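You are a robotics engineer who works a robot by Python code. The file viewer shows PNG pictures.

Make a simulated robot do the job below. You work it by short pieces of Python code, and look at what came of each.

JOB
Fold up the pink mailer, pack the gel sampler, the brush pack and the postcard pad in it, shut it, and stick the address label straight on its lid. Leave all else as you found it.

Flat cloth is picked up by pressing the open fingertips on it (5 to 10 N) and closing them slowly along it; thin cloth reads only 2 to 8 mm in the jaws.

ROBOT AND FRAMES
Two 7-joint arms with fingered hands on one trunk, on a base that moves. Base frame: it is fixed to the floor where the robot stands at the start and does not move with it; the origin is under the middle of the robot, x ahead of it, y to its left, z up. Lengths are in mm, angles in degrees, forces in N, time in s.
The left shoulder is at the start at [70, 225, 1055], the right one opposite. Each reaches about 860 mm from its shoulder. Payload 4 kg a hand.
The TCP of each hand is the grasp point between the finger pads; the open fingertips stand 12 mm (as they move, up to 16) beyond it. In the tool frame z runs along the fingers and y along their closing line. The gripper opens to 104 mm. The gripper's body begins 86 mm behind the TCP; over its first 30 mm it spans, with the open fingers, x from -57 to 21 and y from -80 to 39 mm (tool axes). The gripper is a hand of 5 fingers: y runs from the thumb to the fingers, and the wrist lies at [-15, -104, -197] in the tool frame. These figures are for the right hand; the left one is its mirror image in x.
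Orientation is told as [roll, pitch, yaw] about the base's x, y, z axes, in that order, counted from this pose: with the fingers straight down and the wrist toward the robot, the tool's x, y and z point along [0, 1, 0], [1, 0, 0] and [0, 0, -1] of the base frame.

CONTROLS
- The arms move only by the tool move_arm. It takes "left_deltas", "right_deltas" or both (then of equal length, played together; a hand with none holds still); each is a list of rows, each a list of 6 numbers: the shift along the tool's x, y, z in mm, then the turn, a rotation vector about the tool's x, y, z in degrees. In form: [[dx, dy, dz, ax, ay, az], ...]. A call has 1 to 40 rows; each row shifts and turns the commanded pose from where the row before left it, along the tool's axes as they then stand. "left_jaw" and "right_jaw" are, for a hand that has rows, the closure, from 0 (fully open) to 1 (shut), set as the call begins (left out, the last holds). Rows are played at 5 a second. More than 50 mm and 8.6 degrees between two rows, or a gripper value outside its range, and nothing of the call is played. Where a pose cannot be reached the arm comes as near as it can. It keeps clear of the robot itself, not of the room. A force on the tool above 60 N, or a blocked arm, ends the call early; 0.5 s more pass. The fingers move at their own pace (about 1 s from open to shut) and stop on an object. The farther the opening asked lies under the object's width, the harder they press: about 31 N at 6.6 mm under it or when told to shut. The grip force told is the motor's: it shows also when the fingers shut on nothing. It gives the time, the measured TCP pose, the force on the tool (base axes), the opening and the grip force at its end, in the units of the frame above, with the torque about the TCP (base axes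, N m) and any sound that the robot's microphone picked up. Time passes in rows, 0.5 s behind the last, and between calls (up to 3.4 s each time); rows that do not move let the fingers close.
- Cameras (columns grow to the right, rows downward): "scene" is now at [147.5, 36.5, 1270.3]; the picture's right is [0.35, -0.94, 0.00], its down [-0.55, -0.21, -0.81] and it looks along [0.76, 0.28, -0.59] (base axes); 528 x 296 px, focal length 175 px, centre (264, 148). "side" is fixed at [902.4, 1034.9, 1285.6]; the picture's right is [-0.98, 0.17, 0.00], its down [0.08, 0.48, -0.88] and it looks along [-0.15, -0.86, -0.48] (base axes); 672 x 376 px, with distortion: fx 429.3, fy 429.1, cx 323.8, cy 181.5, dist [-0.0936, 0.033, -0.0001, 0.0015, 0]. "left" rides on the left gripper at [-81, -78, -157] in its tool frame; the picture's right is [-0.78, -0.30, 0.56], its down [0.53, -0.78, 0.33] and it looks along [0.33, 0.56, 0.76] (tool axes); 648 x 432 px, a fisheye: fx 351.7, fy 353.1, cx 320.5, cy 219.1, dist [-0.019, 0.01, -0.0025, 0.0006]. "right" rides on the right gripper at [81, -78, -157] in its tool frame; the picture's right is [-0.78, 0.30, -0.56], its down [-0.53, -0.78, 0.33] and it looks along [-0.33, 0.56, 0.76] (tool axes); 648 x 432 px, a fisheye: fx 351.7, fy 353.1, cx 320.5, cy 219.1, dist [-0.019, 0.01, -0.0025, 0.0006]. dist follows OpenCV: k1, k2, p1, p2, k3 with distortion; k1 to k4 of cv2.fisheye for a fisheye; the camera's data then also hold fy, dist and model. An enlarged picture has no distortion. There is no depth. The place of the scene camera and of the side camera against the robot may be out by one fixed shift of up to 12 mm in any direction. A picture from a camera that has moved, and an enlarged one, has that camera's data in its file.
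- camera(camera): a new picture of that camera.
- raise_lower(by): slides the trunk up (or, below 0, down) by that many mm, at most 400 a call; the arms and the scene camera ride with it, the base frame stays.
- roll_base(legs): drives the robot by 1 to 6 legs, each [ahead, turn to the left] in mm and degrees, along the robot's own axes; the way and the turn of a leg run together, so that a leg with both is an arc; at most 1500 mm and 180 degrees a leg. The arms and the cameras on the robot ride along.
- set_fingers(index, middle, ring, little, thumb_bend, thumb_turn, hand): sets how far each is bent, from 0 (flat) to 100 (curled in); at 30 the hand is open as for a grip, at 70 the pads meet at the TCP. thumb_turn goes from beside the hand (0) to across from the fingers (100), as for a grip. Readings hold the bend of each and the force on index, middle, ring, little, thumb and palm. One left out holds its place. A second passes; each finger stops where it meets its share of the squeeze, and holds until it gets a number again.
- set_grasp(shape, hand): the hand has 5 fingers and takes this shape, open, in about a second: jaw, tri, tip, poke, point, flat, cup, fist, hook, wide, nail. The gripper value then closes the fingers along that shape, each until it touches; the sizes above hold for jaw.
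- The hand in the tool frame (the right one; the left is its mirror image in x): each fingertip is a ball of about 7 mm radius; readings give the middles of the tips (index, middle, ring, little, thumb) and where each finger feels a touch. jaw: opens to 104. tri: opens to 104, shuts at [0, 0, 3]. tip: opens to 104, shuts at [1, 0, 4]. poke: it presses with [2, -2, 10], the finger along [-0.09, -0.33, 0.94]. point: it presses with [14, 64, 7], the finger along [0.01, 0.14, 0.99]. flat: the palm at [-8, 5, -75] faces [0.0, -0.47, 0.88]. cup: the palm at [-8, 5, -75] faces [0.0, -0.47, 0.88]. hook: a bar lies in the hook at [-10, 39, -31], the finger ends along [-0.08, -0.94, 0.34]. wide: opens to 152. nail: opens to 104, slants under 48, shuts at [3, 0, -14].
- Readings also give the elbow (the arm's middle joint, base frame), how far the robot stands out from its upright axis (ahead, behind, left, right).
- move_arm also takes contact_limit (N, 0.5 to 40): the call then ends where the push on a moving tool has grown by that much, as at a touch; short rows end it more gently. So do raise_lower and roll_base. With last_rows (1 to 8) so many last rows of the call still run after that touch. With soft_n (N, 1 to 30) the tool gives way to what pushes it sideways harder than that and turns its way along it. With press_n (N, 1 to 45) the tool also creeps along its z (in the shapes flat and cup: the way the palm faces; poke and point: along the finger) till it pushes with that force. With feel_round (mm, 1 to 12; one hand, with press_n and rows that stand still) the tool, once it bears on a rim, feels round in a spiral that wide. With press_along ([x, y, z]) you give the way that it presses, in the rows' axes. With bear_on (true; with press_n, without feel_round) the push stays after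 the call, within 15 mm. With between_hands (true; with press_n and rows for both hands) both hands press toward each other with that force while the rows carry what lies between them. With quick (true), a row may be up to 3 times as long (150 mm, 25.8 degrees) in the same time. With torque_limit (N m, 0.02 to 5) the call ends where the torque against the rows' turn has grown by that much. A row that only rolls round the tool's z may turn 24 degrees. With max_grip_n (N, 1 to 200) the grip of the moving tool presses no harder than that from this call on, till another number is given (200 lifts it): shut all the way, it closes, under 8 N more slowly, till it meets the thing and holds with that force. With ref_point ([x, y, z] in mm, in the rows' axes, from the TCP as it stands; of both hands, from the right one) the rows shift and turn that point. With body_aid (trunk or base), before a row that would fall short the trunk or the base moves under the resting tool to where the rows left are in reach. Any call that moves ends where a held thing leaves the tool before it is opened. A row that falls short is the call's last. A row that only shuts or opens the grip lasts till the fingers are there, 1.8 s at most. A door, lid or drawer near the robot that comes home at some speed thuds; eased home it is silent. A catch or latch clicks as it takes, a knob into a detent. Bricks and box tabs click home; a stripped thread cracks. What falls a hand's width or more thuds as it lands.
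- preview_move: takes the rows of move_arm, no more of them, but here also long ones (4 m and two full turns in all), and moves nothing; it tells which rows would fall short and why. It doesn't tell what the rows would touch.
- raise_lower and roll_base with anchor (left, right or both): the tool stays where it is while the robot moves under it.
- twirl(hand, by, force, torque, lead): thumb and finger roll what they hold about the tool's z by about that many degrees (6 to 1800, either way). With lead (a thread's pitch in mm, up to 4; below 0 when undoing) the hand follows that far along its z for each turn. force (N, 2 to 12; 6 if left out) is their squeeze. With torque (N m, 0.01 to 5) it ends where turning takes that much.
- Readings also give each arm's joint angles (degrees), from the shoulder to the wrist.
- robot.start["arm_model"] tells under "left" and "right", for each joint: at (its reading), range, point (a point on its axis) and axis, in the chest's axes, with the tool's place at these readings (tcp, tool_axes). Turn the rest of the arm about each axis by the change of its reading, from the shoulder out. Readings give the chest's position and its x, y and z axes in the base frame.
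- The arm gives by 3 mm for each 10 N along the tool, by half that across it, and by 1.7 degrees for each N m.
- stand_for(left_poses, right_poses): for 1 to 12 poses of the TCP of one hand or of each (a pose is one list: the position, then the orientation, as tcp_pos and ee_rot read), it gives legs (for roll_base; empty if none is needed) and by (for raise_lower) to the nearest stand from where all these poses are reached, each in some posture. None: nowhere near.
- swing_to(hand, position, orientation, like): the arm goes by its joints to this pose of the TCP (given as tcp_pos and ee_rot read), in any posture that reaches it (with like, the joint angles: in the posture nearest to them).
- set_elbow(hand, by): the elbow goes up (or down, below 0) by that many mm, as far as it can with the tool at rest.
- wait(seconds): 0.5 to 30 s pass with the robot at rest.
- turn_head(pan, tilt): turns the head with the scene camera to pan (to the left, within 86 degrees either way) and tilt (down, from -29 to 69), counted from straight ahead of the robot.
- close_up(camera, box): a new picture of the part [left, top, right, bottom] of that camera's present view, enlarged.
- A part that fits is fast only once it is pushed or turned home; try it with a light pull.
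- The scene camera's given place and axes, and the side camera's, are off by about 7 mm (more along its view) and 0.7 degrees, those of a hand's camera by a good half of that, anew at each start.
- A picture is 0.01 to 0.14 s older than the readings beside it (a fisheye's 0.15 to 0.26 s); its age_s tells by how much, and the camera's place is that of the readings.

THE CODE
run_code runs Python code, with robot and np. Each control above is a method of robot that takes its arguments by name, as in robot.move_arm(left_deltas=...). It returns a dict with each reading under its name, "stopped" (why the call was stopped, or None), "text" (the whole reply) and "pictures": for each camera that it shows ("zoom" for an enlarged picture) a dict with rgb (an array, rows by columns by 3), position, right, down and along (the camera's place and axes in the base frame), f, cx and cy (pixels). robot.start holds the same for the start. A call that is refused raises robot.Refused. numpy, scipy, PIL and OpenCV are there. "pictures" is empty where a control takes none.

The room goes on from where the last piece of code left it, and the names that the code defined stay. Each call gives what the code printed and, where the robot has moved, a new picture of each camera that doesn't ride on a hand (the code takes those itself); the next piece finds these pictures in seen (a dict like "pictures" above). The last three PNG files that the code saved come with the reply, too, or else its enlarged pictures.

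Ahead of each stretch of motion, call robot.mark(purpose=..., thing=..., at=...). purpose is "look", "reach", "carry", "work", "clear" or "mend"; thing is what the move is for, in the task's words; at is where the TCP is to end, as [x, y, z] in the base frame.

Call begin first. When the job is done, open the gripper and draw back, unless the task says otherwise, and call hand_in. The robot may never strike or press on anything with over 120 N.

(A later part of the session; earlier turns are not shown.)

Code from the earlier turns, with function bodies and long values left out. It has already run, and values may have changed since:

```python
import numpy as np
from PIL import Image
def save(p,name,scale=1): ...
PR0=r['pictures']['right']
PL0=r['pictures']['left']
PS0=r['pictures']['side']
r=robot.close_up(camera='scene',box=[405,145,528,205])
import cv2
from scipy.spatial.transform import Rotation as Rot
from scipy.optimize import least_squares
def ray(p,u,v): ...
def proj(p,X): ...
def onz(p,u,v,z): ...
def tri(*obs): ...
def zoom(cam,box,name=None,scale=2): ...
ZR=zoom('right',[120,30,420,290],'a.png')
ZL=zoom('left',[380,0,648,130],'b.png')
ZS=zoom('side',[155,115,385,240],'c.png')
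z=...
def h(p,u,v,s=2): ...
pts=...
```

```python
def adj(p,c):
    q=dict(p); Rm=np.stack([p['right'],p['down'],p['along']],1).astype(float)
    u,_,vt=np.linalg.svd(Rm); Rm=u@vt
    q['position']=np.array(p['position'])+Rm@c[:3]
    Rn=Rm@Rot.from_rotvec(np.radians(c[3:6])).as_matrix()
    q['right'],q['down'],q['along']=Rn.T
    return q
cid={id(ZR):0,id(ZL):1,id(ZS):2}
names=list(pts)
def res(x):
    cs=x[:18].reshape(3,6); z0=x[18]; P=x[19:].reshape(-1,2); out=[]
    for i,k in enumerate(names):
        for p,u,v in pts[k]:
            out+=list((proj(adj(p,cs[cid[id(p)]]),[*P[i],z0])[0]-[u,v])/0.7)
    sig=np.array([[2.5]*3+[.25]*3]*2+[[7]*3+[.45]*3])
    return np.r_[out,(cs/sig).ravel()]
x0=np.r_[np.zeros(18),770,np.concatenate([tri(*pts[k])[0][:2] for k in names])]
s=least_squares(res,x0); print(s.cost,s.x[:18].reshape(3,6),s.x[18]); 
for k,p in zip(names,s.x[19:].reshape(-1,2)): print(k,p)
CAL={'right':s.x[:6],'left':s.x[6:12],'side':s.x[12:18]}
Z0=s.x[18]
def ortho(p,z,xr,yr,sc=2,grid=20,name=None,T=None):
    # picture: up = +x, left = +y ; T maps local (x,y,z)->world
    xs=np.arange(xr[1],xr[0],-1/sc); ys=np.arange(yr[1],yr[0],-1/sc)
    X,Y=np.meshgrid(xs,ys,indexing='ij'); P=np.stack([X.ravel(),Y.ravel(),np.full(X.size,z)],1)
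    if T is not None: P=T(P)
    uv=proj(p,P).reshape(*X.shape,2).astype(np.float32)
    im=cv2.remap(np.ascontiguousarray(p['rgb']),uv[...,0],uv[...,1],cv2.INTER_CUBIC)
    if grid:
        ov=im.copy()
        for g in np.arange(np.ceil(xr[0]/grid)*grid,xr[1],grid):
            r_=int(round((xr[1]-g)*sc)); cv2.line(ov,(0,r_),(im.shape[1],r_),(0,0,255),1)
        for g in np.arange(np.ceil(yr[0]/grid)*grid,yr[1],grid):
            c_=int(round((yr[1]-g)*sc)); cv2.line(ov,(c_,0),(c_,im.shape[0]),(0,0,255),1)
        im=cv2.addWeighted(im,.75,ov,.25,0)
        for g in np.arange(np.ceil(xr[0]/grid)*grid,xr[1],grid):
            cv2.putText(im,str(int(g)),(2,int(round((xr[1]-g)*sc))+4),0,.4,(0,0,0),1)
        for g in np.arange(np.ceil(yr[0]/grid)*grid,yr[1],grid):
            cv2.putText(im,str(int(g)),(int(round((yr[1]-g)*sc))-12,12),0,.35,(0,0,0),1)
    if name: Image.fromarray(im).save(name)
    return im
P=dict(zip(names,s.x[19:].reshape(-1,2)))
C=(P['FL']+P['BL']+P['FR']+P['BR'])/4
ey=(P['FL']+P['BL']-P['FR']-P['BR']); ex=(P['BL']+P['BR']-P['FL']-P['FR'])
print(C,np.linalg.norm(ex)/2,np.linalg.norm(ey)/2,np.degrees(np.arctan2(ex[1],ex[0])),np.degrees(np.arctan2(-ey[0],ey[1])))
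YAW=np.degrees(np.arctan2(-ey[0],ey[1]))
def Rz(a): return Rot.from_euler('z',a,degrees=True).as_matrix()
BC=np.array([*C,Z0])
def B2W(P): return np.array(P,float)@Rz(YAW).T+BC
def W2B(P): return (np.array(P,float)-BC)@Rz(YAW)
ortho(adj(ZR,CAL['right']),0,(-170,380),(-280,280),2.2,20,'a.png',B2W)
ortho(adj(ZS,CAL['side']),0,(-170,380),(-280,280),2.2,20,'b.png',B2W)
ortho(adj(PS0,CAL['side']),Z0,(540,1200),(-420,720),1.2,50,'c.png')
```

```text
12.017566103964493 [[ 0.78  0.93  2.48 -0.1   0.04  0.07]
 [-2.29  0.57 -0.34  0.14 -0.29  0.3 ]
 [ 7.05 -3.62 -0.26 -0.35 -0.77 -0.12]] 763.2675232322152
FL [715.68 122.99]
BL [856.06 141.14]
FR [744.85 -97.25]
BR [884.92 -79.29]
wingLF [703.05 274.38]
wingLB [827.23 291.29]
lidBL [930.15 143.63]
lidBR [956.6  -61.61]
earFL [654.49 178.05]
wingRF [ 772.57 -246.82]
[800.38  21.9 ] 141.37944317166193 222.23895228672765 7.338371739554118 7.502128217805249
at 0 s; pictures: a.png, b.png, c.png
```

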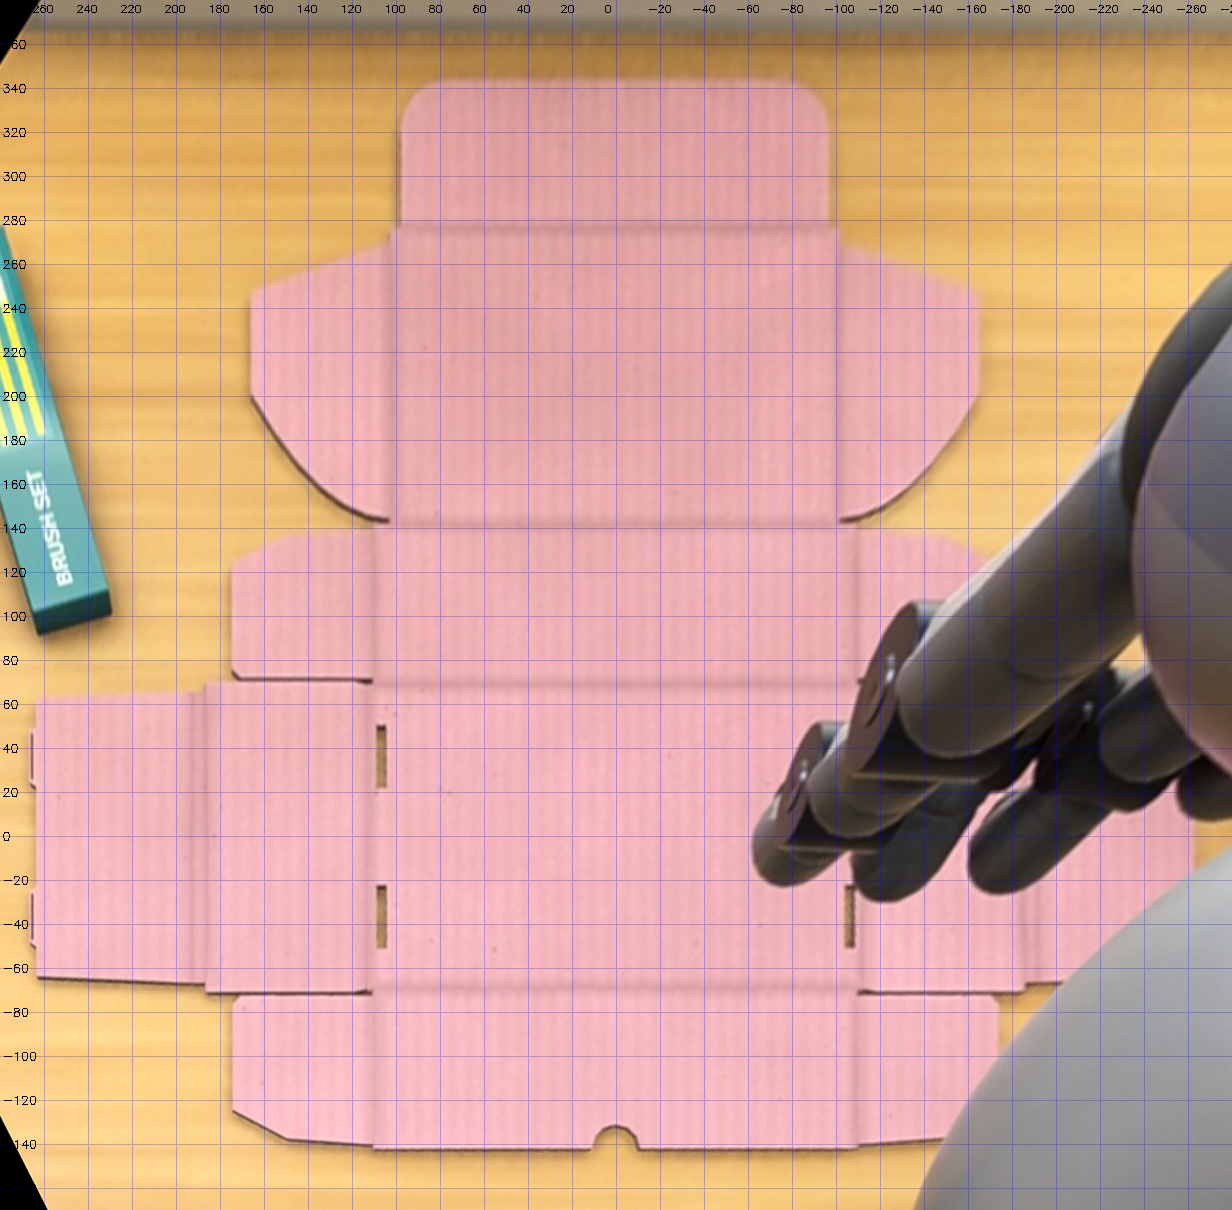

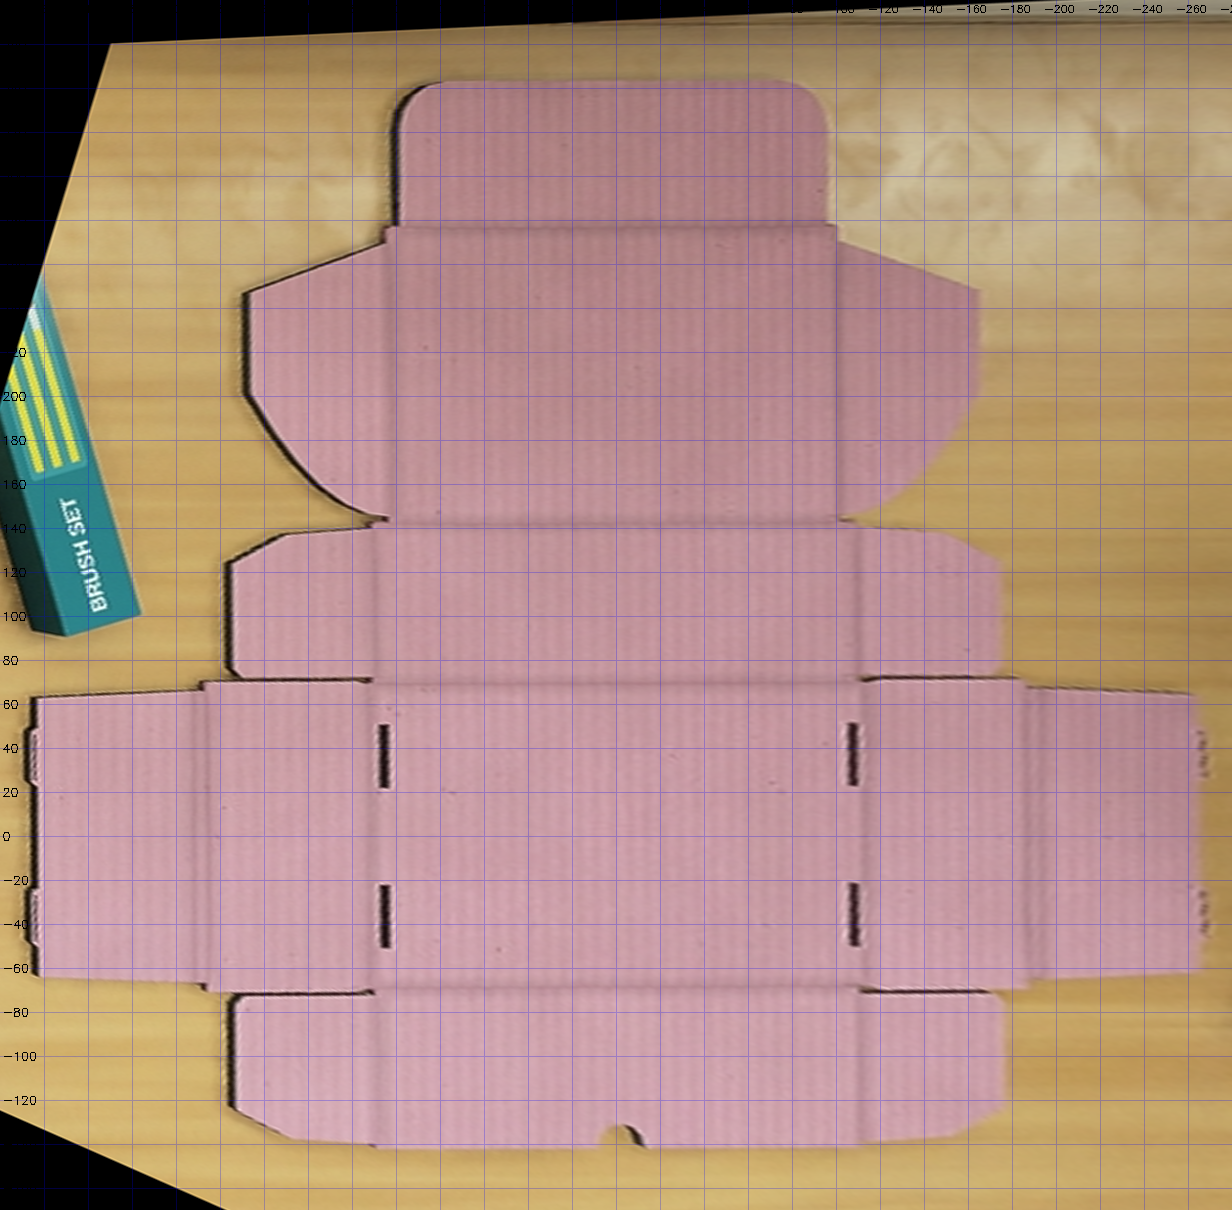

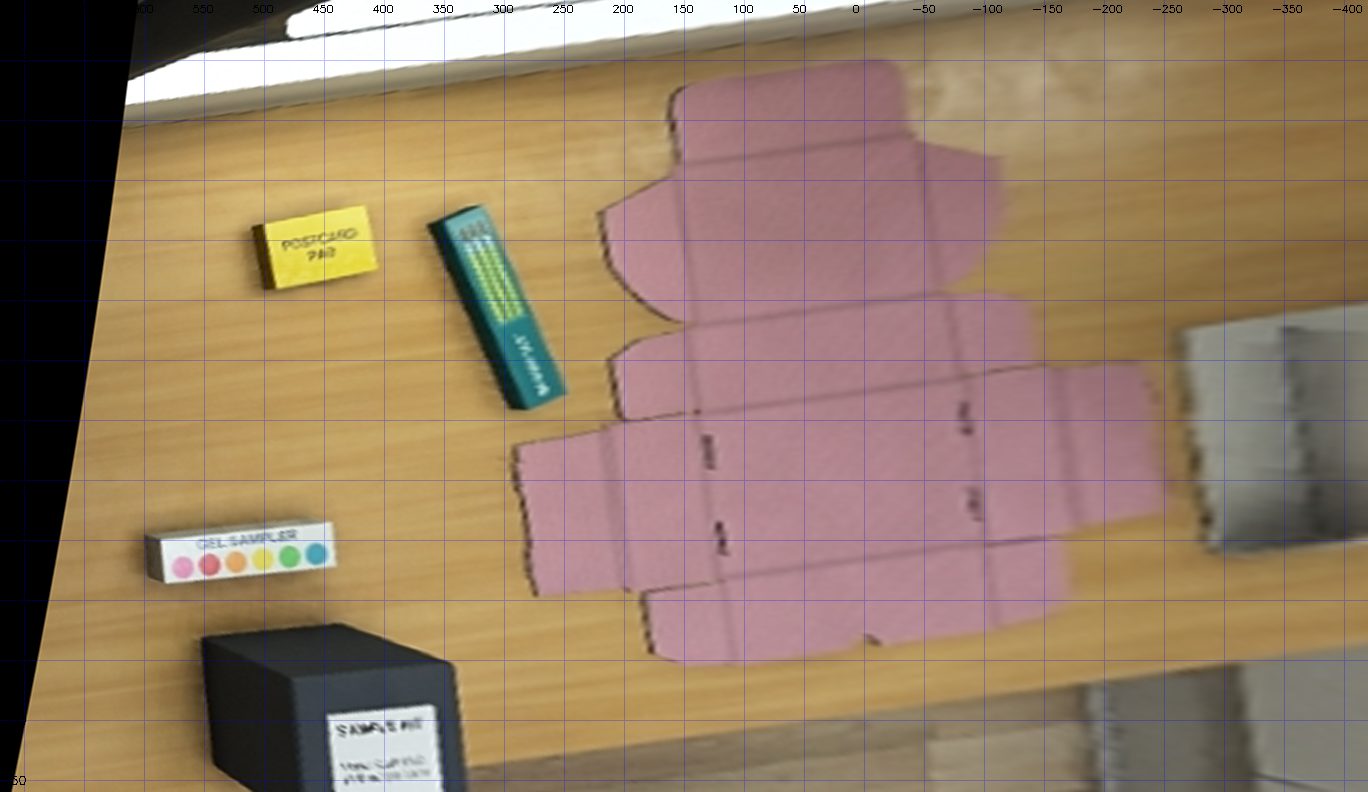

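```python
z=zoom('side',[270,175,380,237],'a.png')
z=zoom('right',[235,325,345,415],'b.png',1.5)
z=zoom('right',[305,140,425,250],'c.png',1.5)
```

```text
at 0 s; pictures: a.png, b.png, c.png
```

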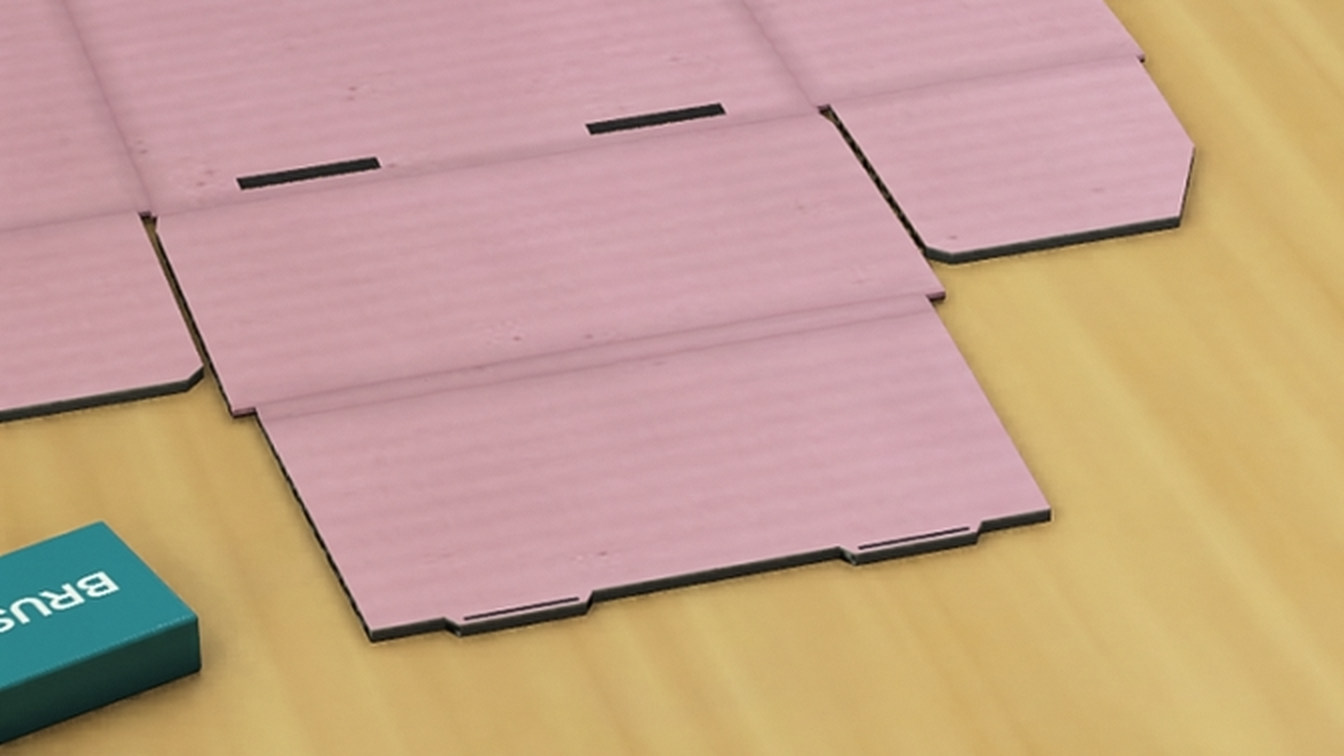

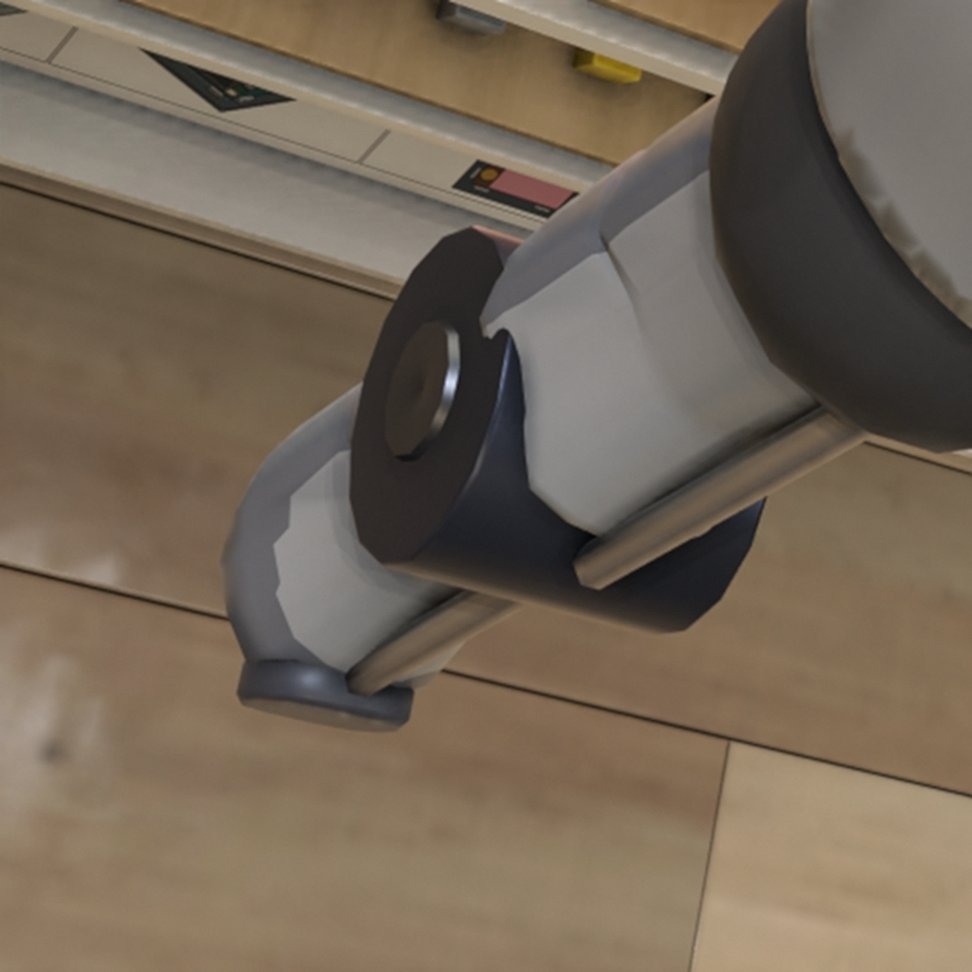

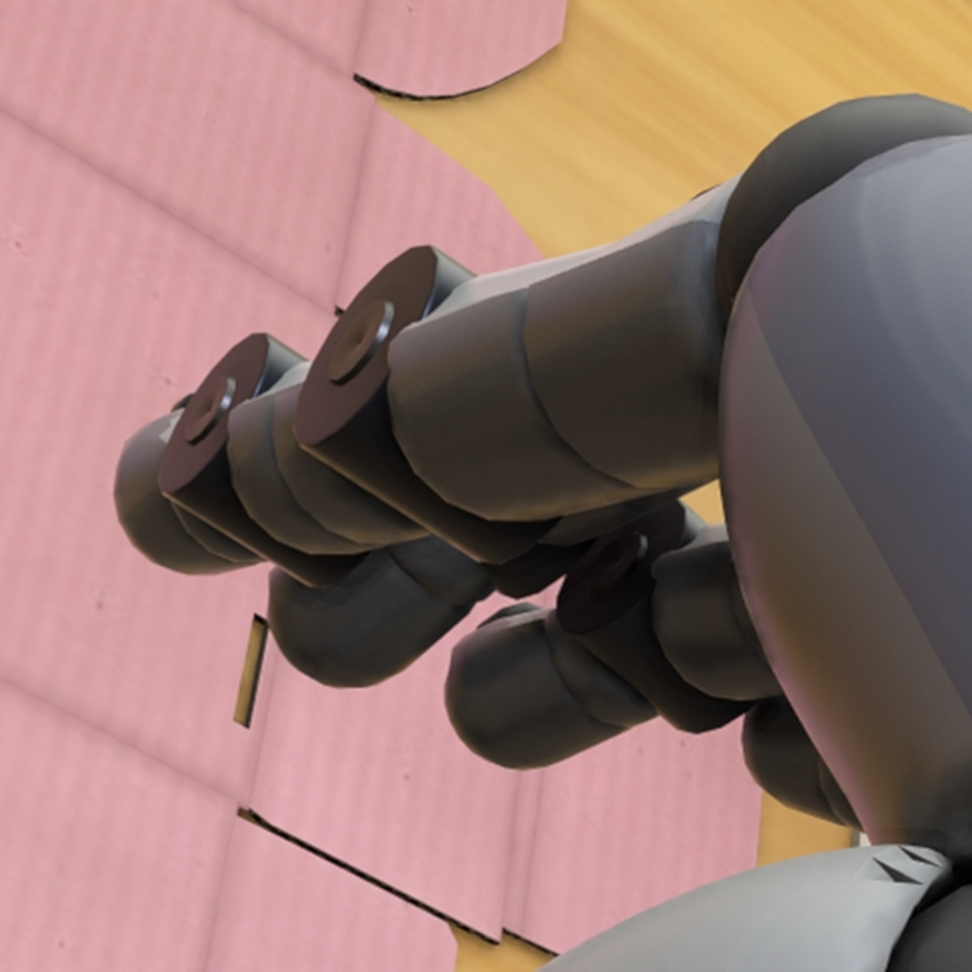

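```python
ZRc=adj(ZR,CAL['right']); PS0c=adj(PS0,CAL['side']); PL0c=adj(PL0,CAL['left']); PR0c=adj(PR0,CAL['right'])
for u,v in [(0,884),(500,1090),(930,1270)]:
    print('edge',W2B(onz(ZRc,*h(ZR,u,v)[1:],Z0)))
for u,v in [(585,148),(850,448),(1120,750)]:
    print('edge side',W2B(onz(PS0c,*h(PS0,u,v)[1:],Z0)))
# robot foot
for zz in (120,160,200):
    print(zz,[onz(PS0c,*h(PS0,u,v)[1:],zz) for u,v in [(955,468),(1020,462),(1205,580),(1150,665),(1040,655)]])
z=zoom('side',[330,200,510,345],'a.png')
ZD=zoom('left',[280,120,430,270],'b.png',1.5)
z=zoom('scene',[170,125,240,175],'c.png')
print(robot.stand_for(right_poses=[[*B2W([-140,-30,20]),0,0,7.5],[*B2W([220,-160,20]),0,0,97.5]],left_poses=[[*B2W([0,60,20]),0,0,-82.5]]))
```

```text
edge [-200.01  243.09    0.  ]
edge [-202.49   73.81    0.  ]
edge [-206.61 -127.66    0.  ]
edge side [-195.45 -931.15    0.  ]
edge side [-194.67  331.24    0.  ]
edge side [-199.24  726.43    0.  ]
120 [array([ -52.31, -424.19,  120.  ]), array([-215.25, -418.63,  120.  ]), array([-371.99,   14.13,  120.  ]), array([-124.27,  182.36,  120.  ]), array([ 55.24, 123.42, 120.  ])]
160 [array([ -19.88, -374.26,  160.  ]), array([-177.25, -368.9 ,  160.  ]), array([-328.63,   49.05,  160.  ]), array([-89.39, 211.52, 160.  ]), array([ 83.98, 154.6 , 160.  ])]
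200 [array([  12.54, -324.34,  200.  ]), array([-139.25, -319.17,  200.  ]), array([-285.27,   83.98,  200.  ]), array([-54.5 , 240.69, 200.  ]), array([112.73, 185.78, 200.  ])]
{'stopped': None, 'text': 'legs: [[0.0, -26.6], [335.4, 0.0], [0.0, 56.6]]\nby: 0.0', 'legs': [[0.0, -26.6], [335.4, 0.0], [0.0, 56.6]], 'by': 0.0, 'pictures': {}}
at 0 s; pictures: scene, side, a.png, b.png, c.png
```

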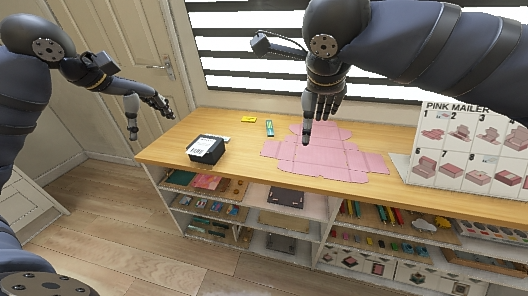

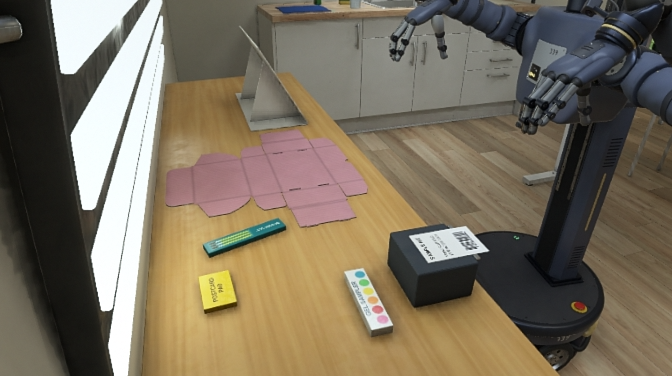

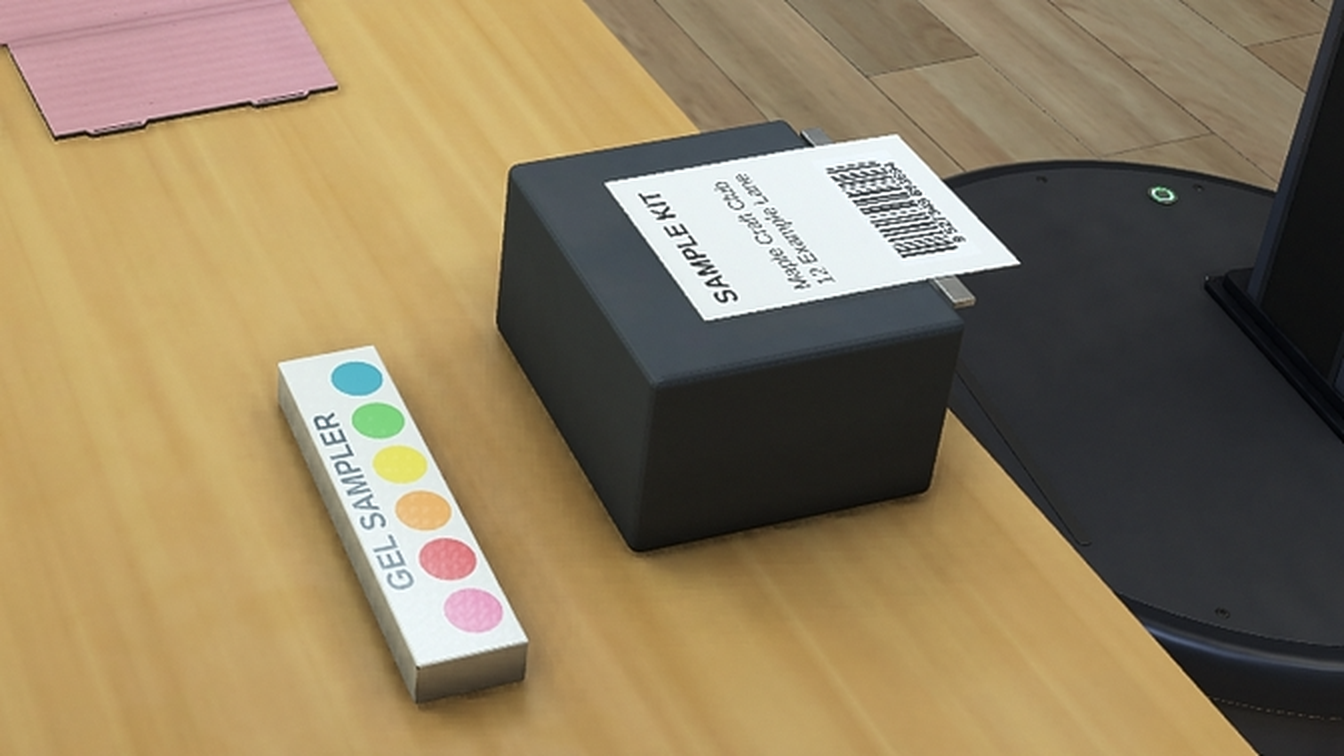

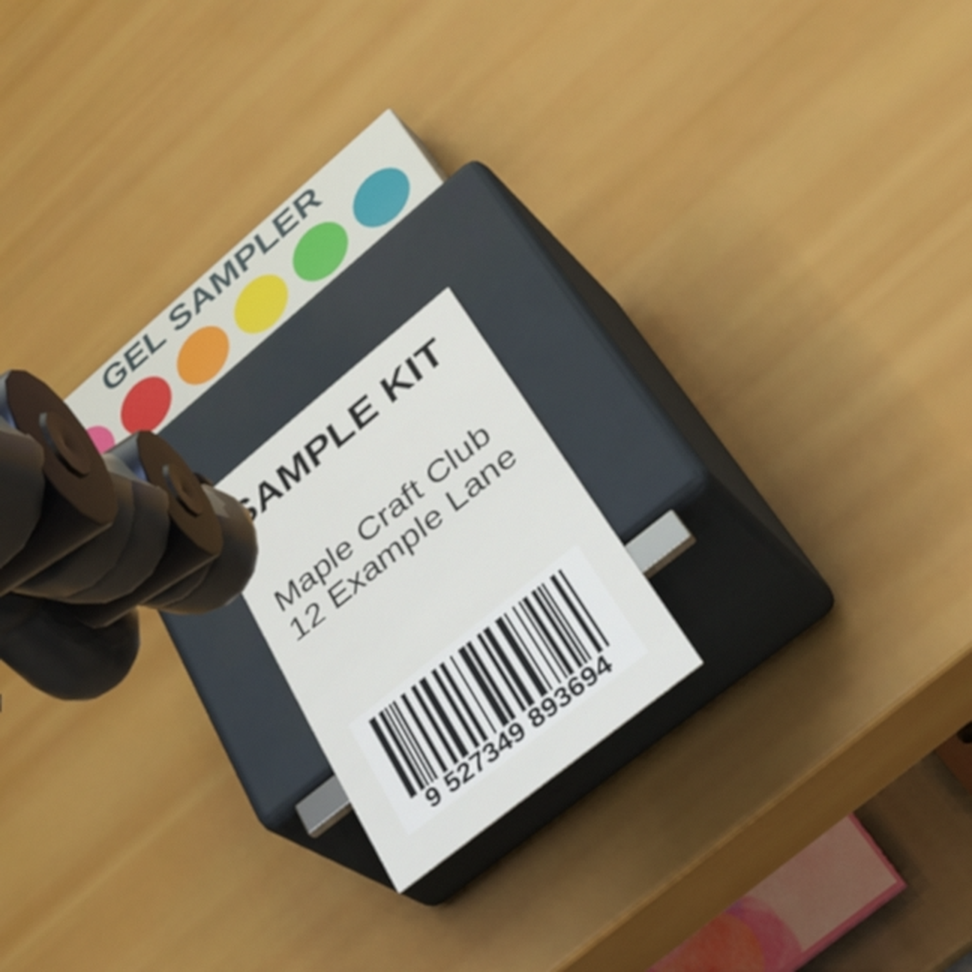

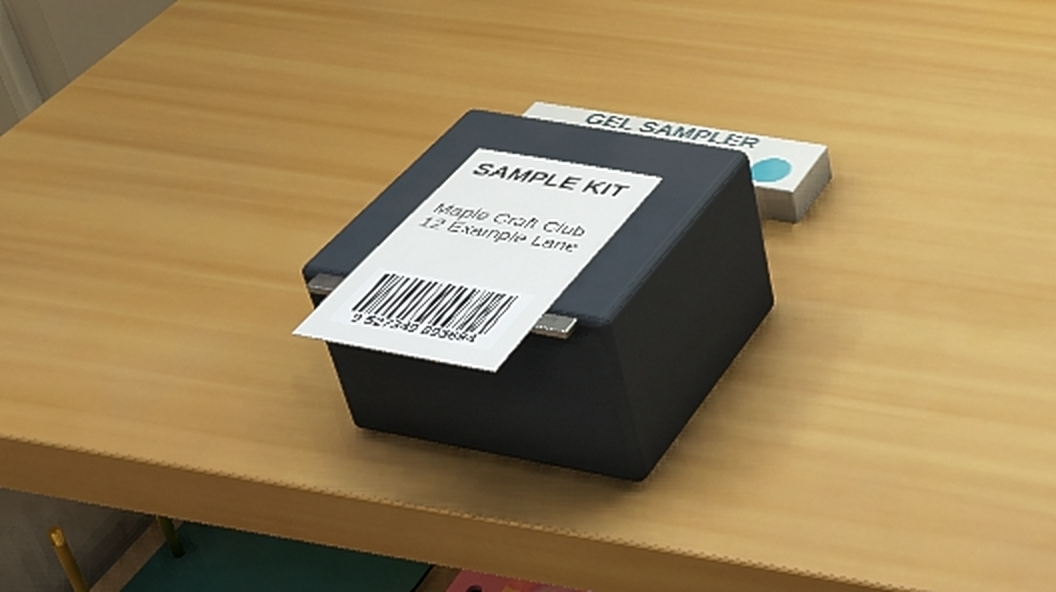

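```python
AM=robot.start['arm_model']
R0=np.array([[0,1,0],[1,0,0],[0,0,-1.]]).T
def rpy2R(e): return Rot.from_euler('xyz',e,degrees=True).as_matrix()@R0
def R2rpy(R): return Rot.from_matrix(R@R0.T).as_euler('xyz',degrees=True)
def fk(hand,q,allp=False):
    m=AM[hand]; R=np.eye(3); t=np.zeros(3); ps=[]
    for i in range(7):
        a=np.array(m['axis'][i]); a=a/np.linalg.norm(a); p=np.array(m['point'][i])
        ps.append(R@p+t)
        Ri=Rot.from_rotvec(a*np.radians(q[i]-m['at'][i])).as_matrix()
        t=t+R@(p-Ri@p); R=R@Ri
    P=R@np.array(m['tcp'])+t; RT=R@np.array(m['tool_axes']).T
    return (P,RT,np.array(ps)) if allp else (P,RT)
def ik(hand,P,R,q0=None,w=0.02,margin=3):
    m=AM[hand]; lo,hi=np.array(m['range']).T; lo=lo+margin; hi=hi-margin
    q0=np.clip(np.array(m['at'] if q0 is None else q0,float),lo+.1,hi-.1)
    def f(q):
        p,r=fk(hand,q); return np.r_[p-P,Rot.from_matrix(r@R.T).as_rotvec()*200,w*(q-q0)]
    s=least_squares(f,q0,bounds=(lo,hi),max_nfev=60)
    return s.x,np.linalg.norm(s.fun[:3]),np.degrees(np.linalg.norm(s.fun[3:6])/200)
for hd in AM:
    p,r,ps=fk(hd,AM[hd]['at'],True); print(hd,ps, np.linalg.norm(ps[3]-ps[1]),np.linalg.norm(ps[5]-ps[3]), r.T@(ps[5]-p), r.T@np.array(AM[hd]['axis'][6]))
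def test(standX,standY,zs,poses):
    for hd,nm,p,e in poses:
        Pc=np.array(p,float)+[-standX,-standY,768-zs]
        best=None
        for q0 in (AM[hd]['at'],[30,40,0,90,0,0,0],AM['left']['at']):
            o=ik(hd,Pc,rpy2R(e),q0)
            if best is None or o[1]+o[2]<best[1]+best[2]-0.5: best=o
        print(hd,nm,best[0].round(0),round(best[1],1),round(best[2],1))
poses=[('right','front',[-125,-30,0],[0,0,0]),('left','hold',[0,50,0],[0,0,-70]),('right','lidflap',[220,-150,0],[0,0,90]),('right','wing',[0,-245,0],[0,0,90]),('left','wing',[0,245,0],[0,0,-90]),
('left','pad',[285,400,0],[0,0,0]),('left','pad',[285,400,0],[0,-20,0]),('left','brush',[170,265,0],[0,0,-70]),('left','gel',[10,510,0],[0,0,0]),('right','lid top',[69,0,280],[0,0,0]),('right','lid top',[69,0,280],[0,-60,0]),('left','label',[-170,480,70],[0,-90,0])]
for zs in (1055,1200):
    print(zs); test(-530,30,zs,poses)
```

```text
left [[ 69.8 154.8   0.1]
 [ 69.8 224.8   0.1]
 [ 75.6 322.3 -15.8]
 [103.6 551.3 -39.5]
 [174.1 535.9  31.5]
 [309.  463.9 176.6]
 [342.1 463.9 132.7]] 330.6249385633213 310.68815555151116 [  15.01 -104.46 -197.22] [ 0.  -0.6 -0.8]
right [[  69.8 -155.2    0. ]
 [  69.8 -225.2    0. ]
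 [ 160.9 -240.6   35.7]
 [ 374.8 -257.1  123.7]
 [ 395.7 -162.5  152.8]
 [ 400.8   43.2  198.7]
 [ 433.9   43.2  154.8]] 330.6724965883918 310.6140531270277 [ -14.99 -104.53 -197.18] [-0.   0.6  0.8]
1055
right front [  83.   30. -104.  134. -142.   92.  -73.] 0.0 0.0
left hold [ 43.  17. -38.  96.  57. -85. -23.] 0.0 0.0
right lidflap [ 80.   7. -48.   7.  86. -78. -96.] 27.9 8.8
right wing [  39.   36.  -17.   83.   80. -102.  -68.] 0.0 0.0
left wing [ 40.  32. -21.  87.  78. -99. -61.] 0.0 0.0
left pad [ 78.  15. -22.   7.  34. -45. -16.] 14.0 3.5
left pad [ 58.  22. -19.  39.  36. -38. -10.] 0.0 0.0
left brush [ 66.  16. -20.  33.  61. -86. -72.] 0.1 0.0
left gel [ 15.  58.  -1.  95.  56. -69.   5.] 0.0 0.0
right lid top [ 108.   19.  -81.   85. -108.   91. -116.] 0.0 0.0
right lid top [ 133.   10. -134.  120. -161.   88.  -45.] 0.0 0.0
left label [ 11. -16.  85. 107. 115. -85. -91.] 0.0 0.0
1200
right front [  72.   25. -121.  119. -161.   80.  -64.] 0.0 0.0
left hold [ 32.  15. -39.  82.  52. -69. -37.] 0.0 0.0
right lidflap [  68.    7.  -53.    7.   92.  -64. -104.] 45.6 13.3
right wing [ 31.  29. -16.  68.  70. -92. -86.] 0.0 0.0
left wing [ 31.  28. -24.  73.  72. -86. -78.] 0.0 0.0
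left pad [ 65.  15. -37.   7.  51. -28. -17.] 40.6 7.6
left pad [ 60.  15. -29.   7.  80. -13. -51.] 19.7 2.3
left brush [ 65.  11. -24.   7.  67. -66. -92.] 10.0 3.0
left gel [  9.  47.  -6.  81.  50. -53.  -3.] 0.0 0.0
right lid top [  96.   23.  -90.   95. -120.   81. -106.] 0.0 0.0
right lid top [  5. -20. -21. 114. -44. -30.  20.] 0.0 0.0
left label [-30.  32.   3.  75.  29.  79.  10.] 0.0 0.0
at 0 s; pictures: none, as the robot has not moved
```

```python
SC0=robot.camera(camera='scene')['pictures']['scene']
ZB1=zoom('scene',[385,92,465,192],'a.png')
ZB2=zoom('side',[215,15,335,140],'b.png')
ZI=zoom('side',[185,205,400,345],'c.png')
print(ZB1['rgb'].shape,ZB2['rgb'].shape,ZI['rgb'].shape)
```

```text
(296, 528, 3) (378, 672, 3) (378, 672, 3)
at 0 s; pictures: a.png, b.png, c.png
```

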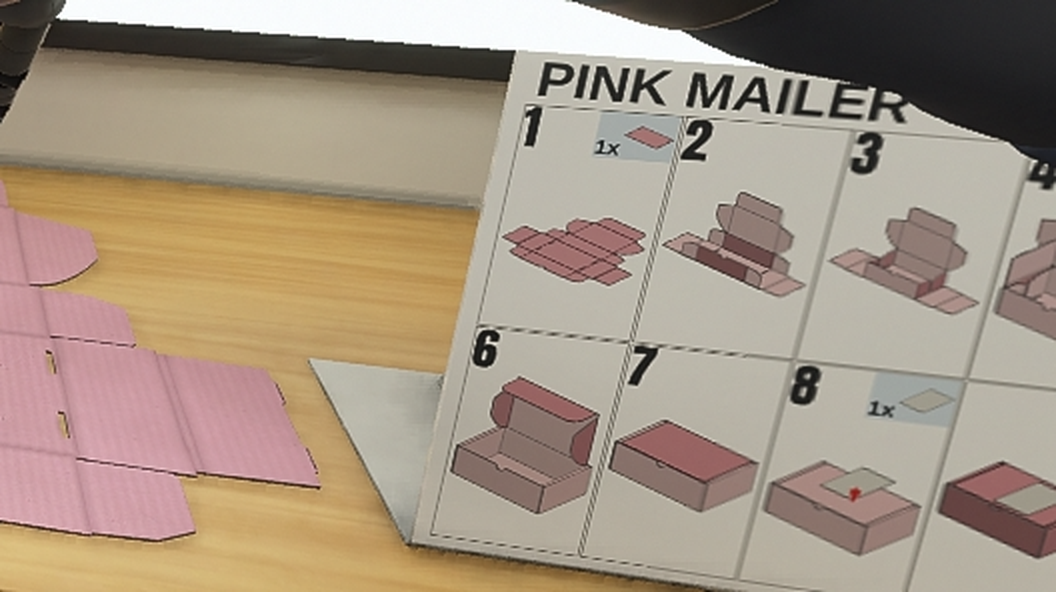

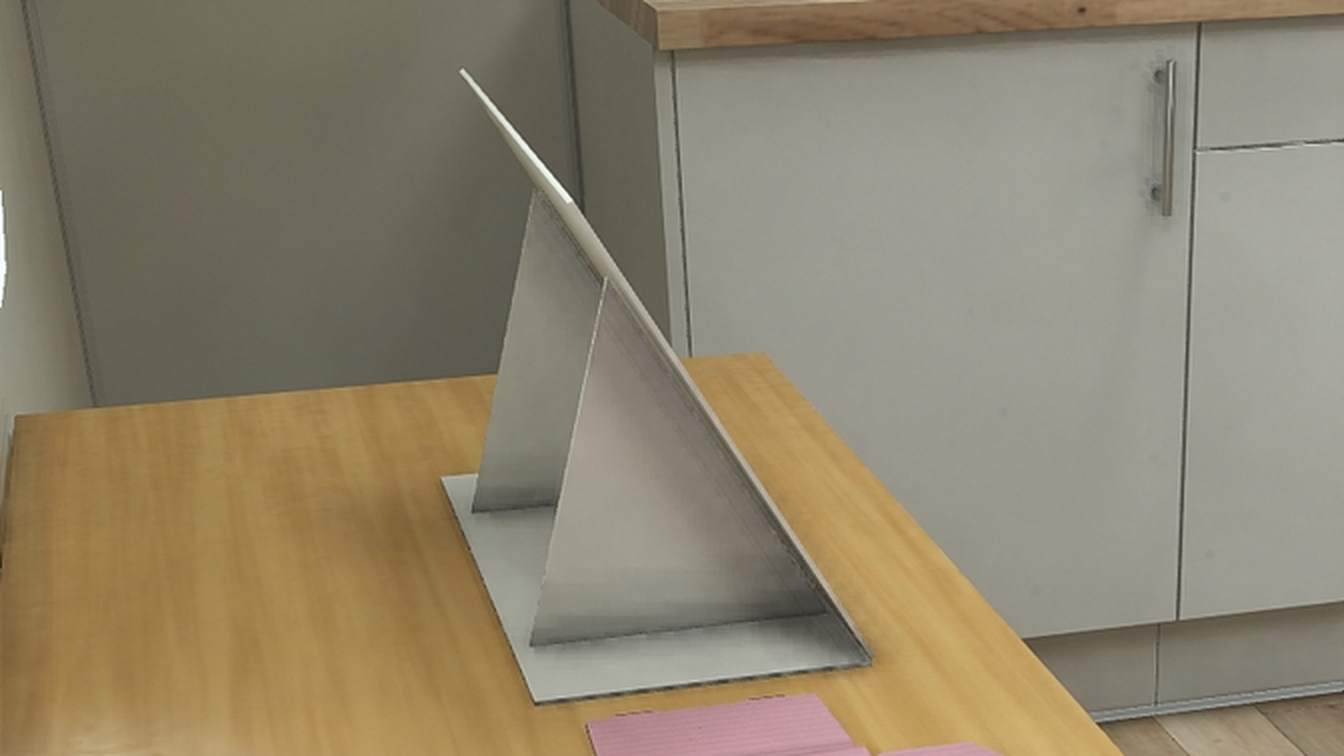

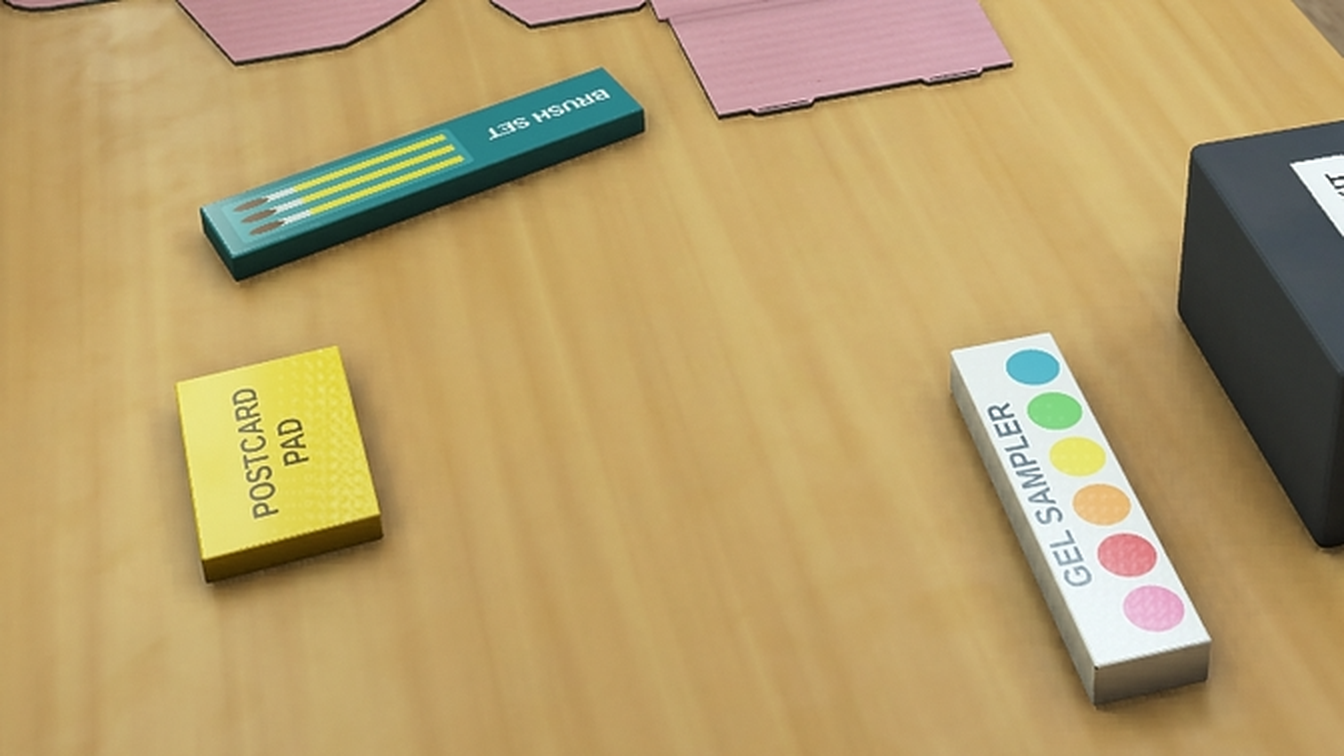

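```python
ZB2c=adj(ZB2,CAL['side']); ZIc=adj(ZI,CAL['side'])
for a,b in [((515,50),(570,203)),((408,545),(872,662)),((308,359),(537,702))]:
    X,e=tri(h(ZB1,*a),h(ZB2c,*b)); print('board',W2B(X),e)
def vert(p,top,bot,z0):
    B=onz(p,*h(p,*bot)[1:],z0); o,d=ray(p,*h(p,*top)[1:])
    t=((B-o)[:2]@d[:2])/(d[:2]@d[:2]); return (o+t*d)[2]-z0
ZT=Z0-2
for nm,top,bot,cs in [('brush',(645,110),(645,132),[(603,68),(645,110),(234,256),(200,208)]),('pad',(380,514),(382,540),[(336,346),(380,514),(203,560),(176,383)]),('gel',(1211,640),(1207,681),[(1049,333),(1211,640),(1096,667),(950,351)])]:
    hh=vert(ZIc,top,bot,ZT); Q=np.array([W2B(onz(ZIc,*h(ZI,*c)[1:],ZT+hh)) for c in cs])
    print(nm,round(hh,1),Q.mean(0),np.linalg.norm(Q-np.roll(Q,1,0),axis=1));print(Q[:,:2].T)
```

```text
board [  48.04 -302.5   272.36] [12.5, 12.5]
board [ -98.59 -304.03    8.97] [11.3, 11.3]
board [  90.2  -302.19   11.54] [13.7, 13.7]
brush 10.6 [178.66 269.79   8.65] [169.19  35.63 168.45  34.35]
[[102.58  92.5  254.56 265.  ]
 [229.37 263.54 309.48 276.76]]
pad 11.0 [248.1  413.68   9.  ] [53.44 83.84 54.09 84.22]
[[223.98 218.56 272.54 277.32]
 [370.19 453.85 457.38 373.29]]
gel 16.9 [ 10.05 510.62  14.94] [ 35.28 138.54  35.54 139.23]
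[[ -9.55  -5.75  29.78  25.72]
 [441.82 580.31 579.77 440.6 ]]
at 0 s; pictures: none, as the robot has not moved
```

```python
S=dict(robot.start)
def upd(r,show=True):
    for k,v in r.items():
        if k not in('pictures','text'): S[k]=v
    if show: brief(r)
    return r
def pose(hd): return np.array(S[hd+'_tcp_pos'],float), rpy2R(S[hd+'_ee_rot'])
def bpose(hd):
    p,R=pose(hd); return W2B(p), Rz(-YAW)@R
def tips(hd):
    p,R=bpose(hd); return p+np.array(S[hd+'_fingertips'])@R.T
def brief(r):
    print('t',r.get('time'),'stopped:',r.get('stopped'),{k:r[k] for k in r if 'sound' in k or 'heard' in k})
    for hd in('left','right'):
        p,R=bpose(hd)
        print(' ',hd[0].upper(),p.round(1),R2rpy(R).round(1),'F',(np.array(S[hd+'_contact_force'])@Rz(YAW)).round(1),'w',S[hd+'_width'],'ff',S[hd+'_finger forces'],'q',np.round(S[hd+'_joint angles']).astype(int))
robot.mark(purpose='reach',thing='pink mailer',at=[800,22,900])
r=upd(robot.raise_lower(by=100))
r=upd(robot.roll_base(legs=[[280,7.6]]))
print(r['text'])
r=upd(robot.turn_head(pan=-5,tilt=50),False)
print(W2B([*S['robot x, y, heading'][:2],0]))
```

```text
t 1.8 stopped: None {}
  L [-327.3  474.4  369.8] [ 0.   0.  -7.5] F [ 0.2  0.1 -0.3] w 103.5 ff [0.0, 0.1, 0.0, 0.0, 0.0, 0.0] q [ 20  81  23 114  84 -99  20]
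  R [-286.9   74.7  392. ] [-0.1  0.2 -7.6] F [-0.9 -0.9  1.1] w 103.7 ff [0.1, 0.1, 0.0, 0.0, 0.0, 0.0] q [ 112    9  -79   93 -105   99  -99]
t 4.1 stopped: None {}
  L [-99.6 513.  369.1] [ 0.   0.1 -0.2] F [ 0.3 -0.1 -1.1] w 103.5 ff [0.0, 0.0, 0.0, 0.0, 0.0, 0.0] q [ 20  81  23 114  84 -99  20]
  R [ -9.8 120.7 392.6] [-0.   0.1 -0.1] F [-0.2 -0.2  0.3] w 103.7 ff [0.0, 0.0, 0.1, 0.0, 0.0, 0.0] q [ 112    9  -79   93 -105   99  -99]
time: 4.1
left_tcp_pos: [634.7, 517.5, 1132.4]
left_ee_rot: [0.0, 0.1, 7.3]
left_contact_force: [0.3, -0.1, -1.1]
left_wrist_torque: [-0.01, 0.02, -0.01]
left_width: 103.5
left_grasp_force: 0.0
left_shape: jaw
left_bend: [30.0, 30.0, 30.0, 30.0, 30.0, 97.0]
left_finger forces: [0.0, 0.0, 0.0, 0.0, 0.0, 0.0]
left_fingertips: [[-6.0, 58.0, 3.2], [10.7, 59.6, 3.6], [27.8, 59.5, 0.5], [43.1, 56.7, -18.6], [0.3, -58.9, 1.9]]
left_joint angles: [20.0, 80.6, 23.3, 114.0, 84.2, -99.2, 20.3]
left_elbow: [313.5, 579.7, 1116.1]
right_tcp_pos: [774.9, 140.3, 1155.9]
right_ee_rot: [0.0, 0.1, 7.4]
right_contact_force: [-0.2, -0.2, 0.3]
right_wrist_torque: [-0.02, 0.01, 0.0]
right_width: 103.7
right_grasp_force: 0.1
right_shape: jaw
right_bend: [30.0, 30.0, 30.0, 30.0, 30.0, 97.0]
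right_finger forces: [0.0, 0.0, 0.1, 0.0, 0.0, 0.0]
right_fingertips: [[5.4, 59.1, 2.6], [-10.9, 59.5, 4.6], [-28.2, 58.2, -0.7], [-42.9, 56.9, -18.9], [0.2, -59.4, 2.3]]
right_joint angles: [111.5, 8.9, -78.7, 92.7, -105.0, 99.3, -98.9]
right_elbow: [687.5, -187.7, 1280.4]
trunk travel left (down, up): [-648.0, 292.0]
robot x, y, heading: [282.7, 17.8, 7.4]
stands out: [583.0, 270.0, 620.0, 317.0]
chest position: [282.5, 18.1, 1152.7]
chest axes: [[0.9916, 0.1295, -0.0015], [-0.1295, 0.9916, -0.0002], [0.0014, 0.0004, 1.0]]
head pan, tilt: [20.4, 36.0]
[-513.88   63.54 -763.27]
at 5 s; pictures: scene, side
```

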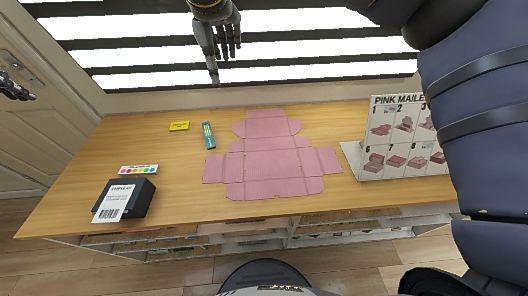

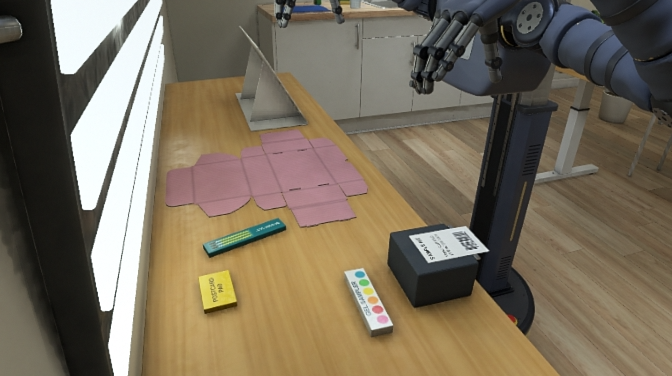

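```python
ZC1=zoom('scene',[190,100,350,205],'a.png')
PR1=robot.camera(camera='right')['pictures']['right']; PL1=robot.camera(camera='left')['pictures']['left']
for p in (PR1,PL1):
    uv=proj(p,B2W([[-140,260,0],[-140,-260,0],[340,260,0],[340,-260,0]])); print(uv)
save(PR1,'b.png',1.5); save(PL1,'c.png',1.5)
```

```text
[[ 62.46 355.82]
 [341.1  467.97]
 [205.35 125.33]
 [397.02 260.24]]
[[614.85 257.52]
 [772.42  94.73]
 [453.64  63.36]
 [606.79 -34.54]]
at 5 s; pictures: a.png, b.png, c.png
```

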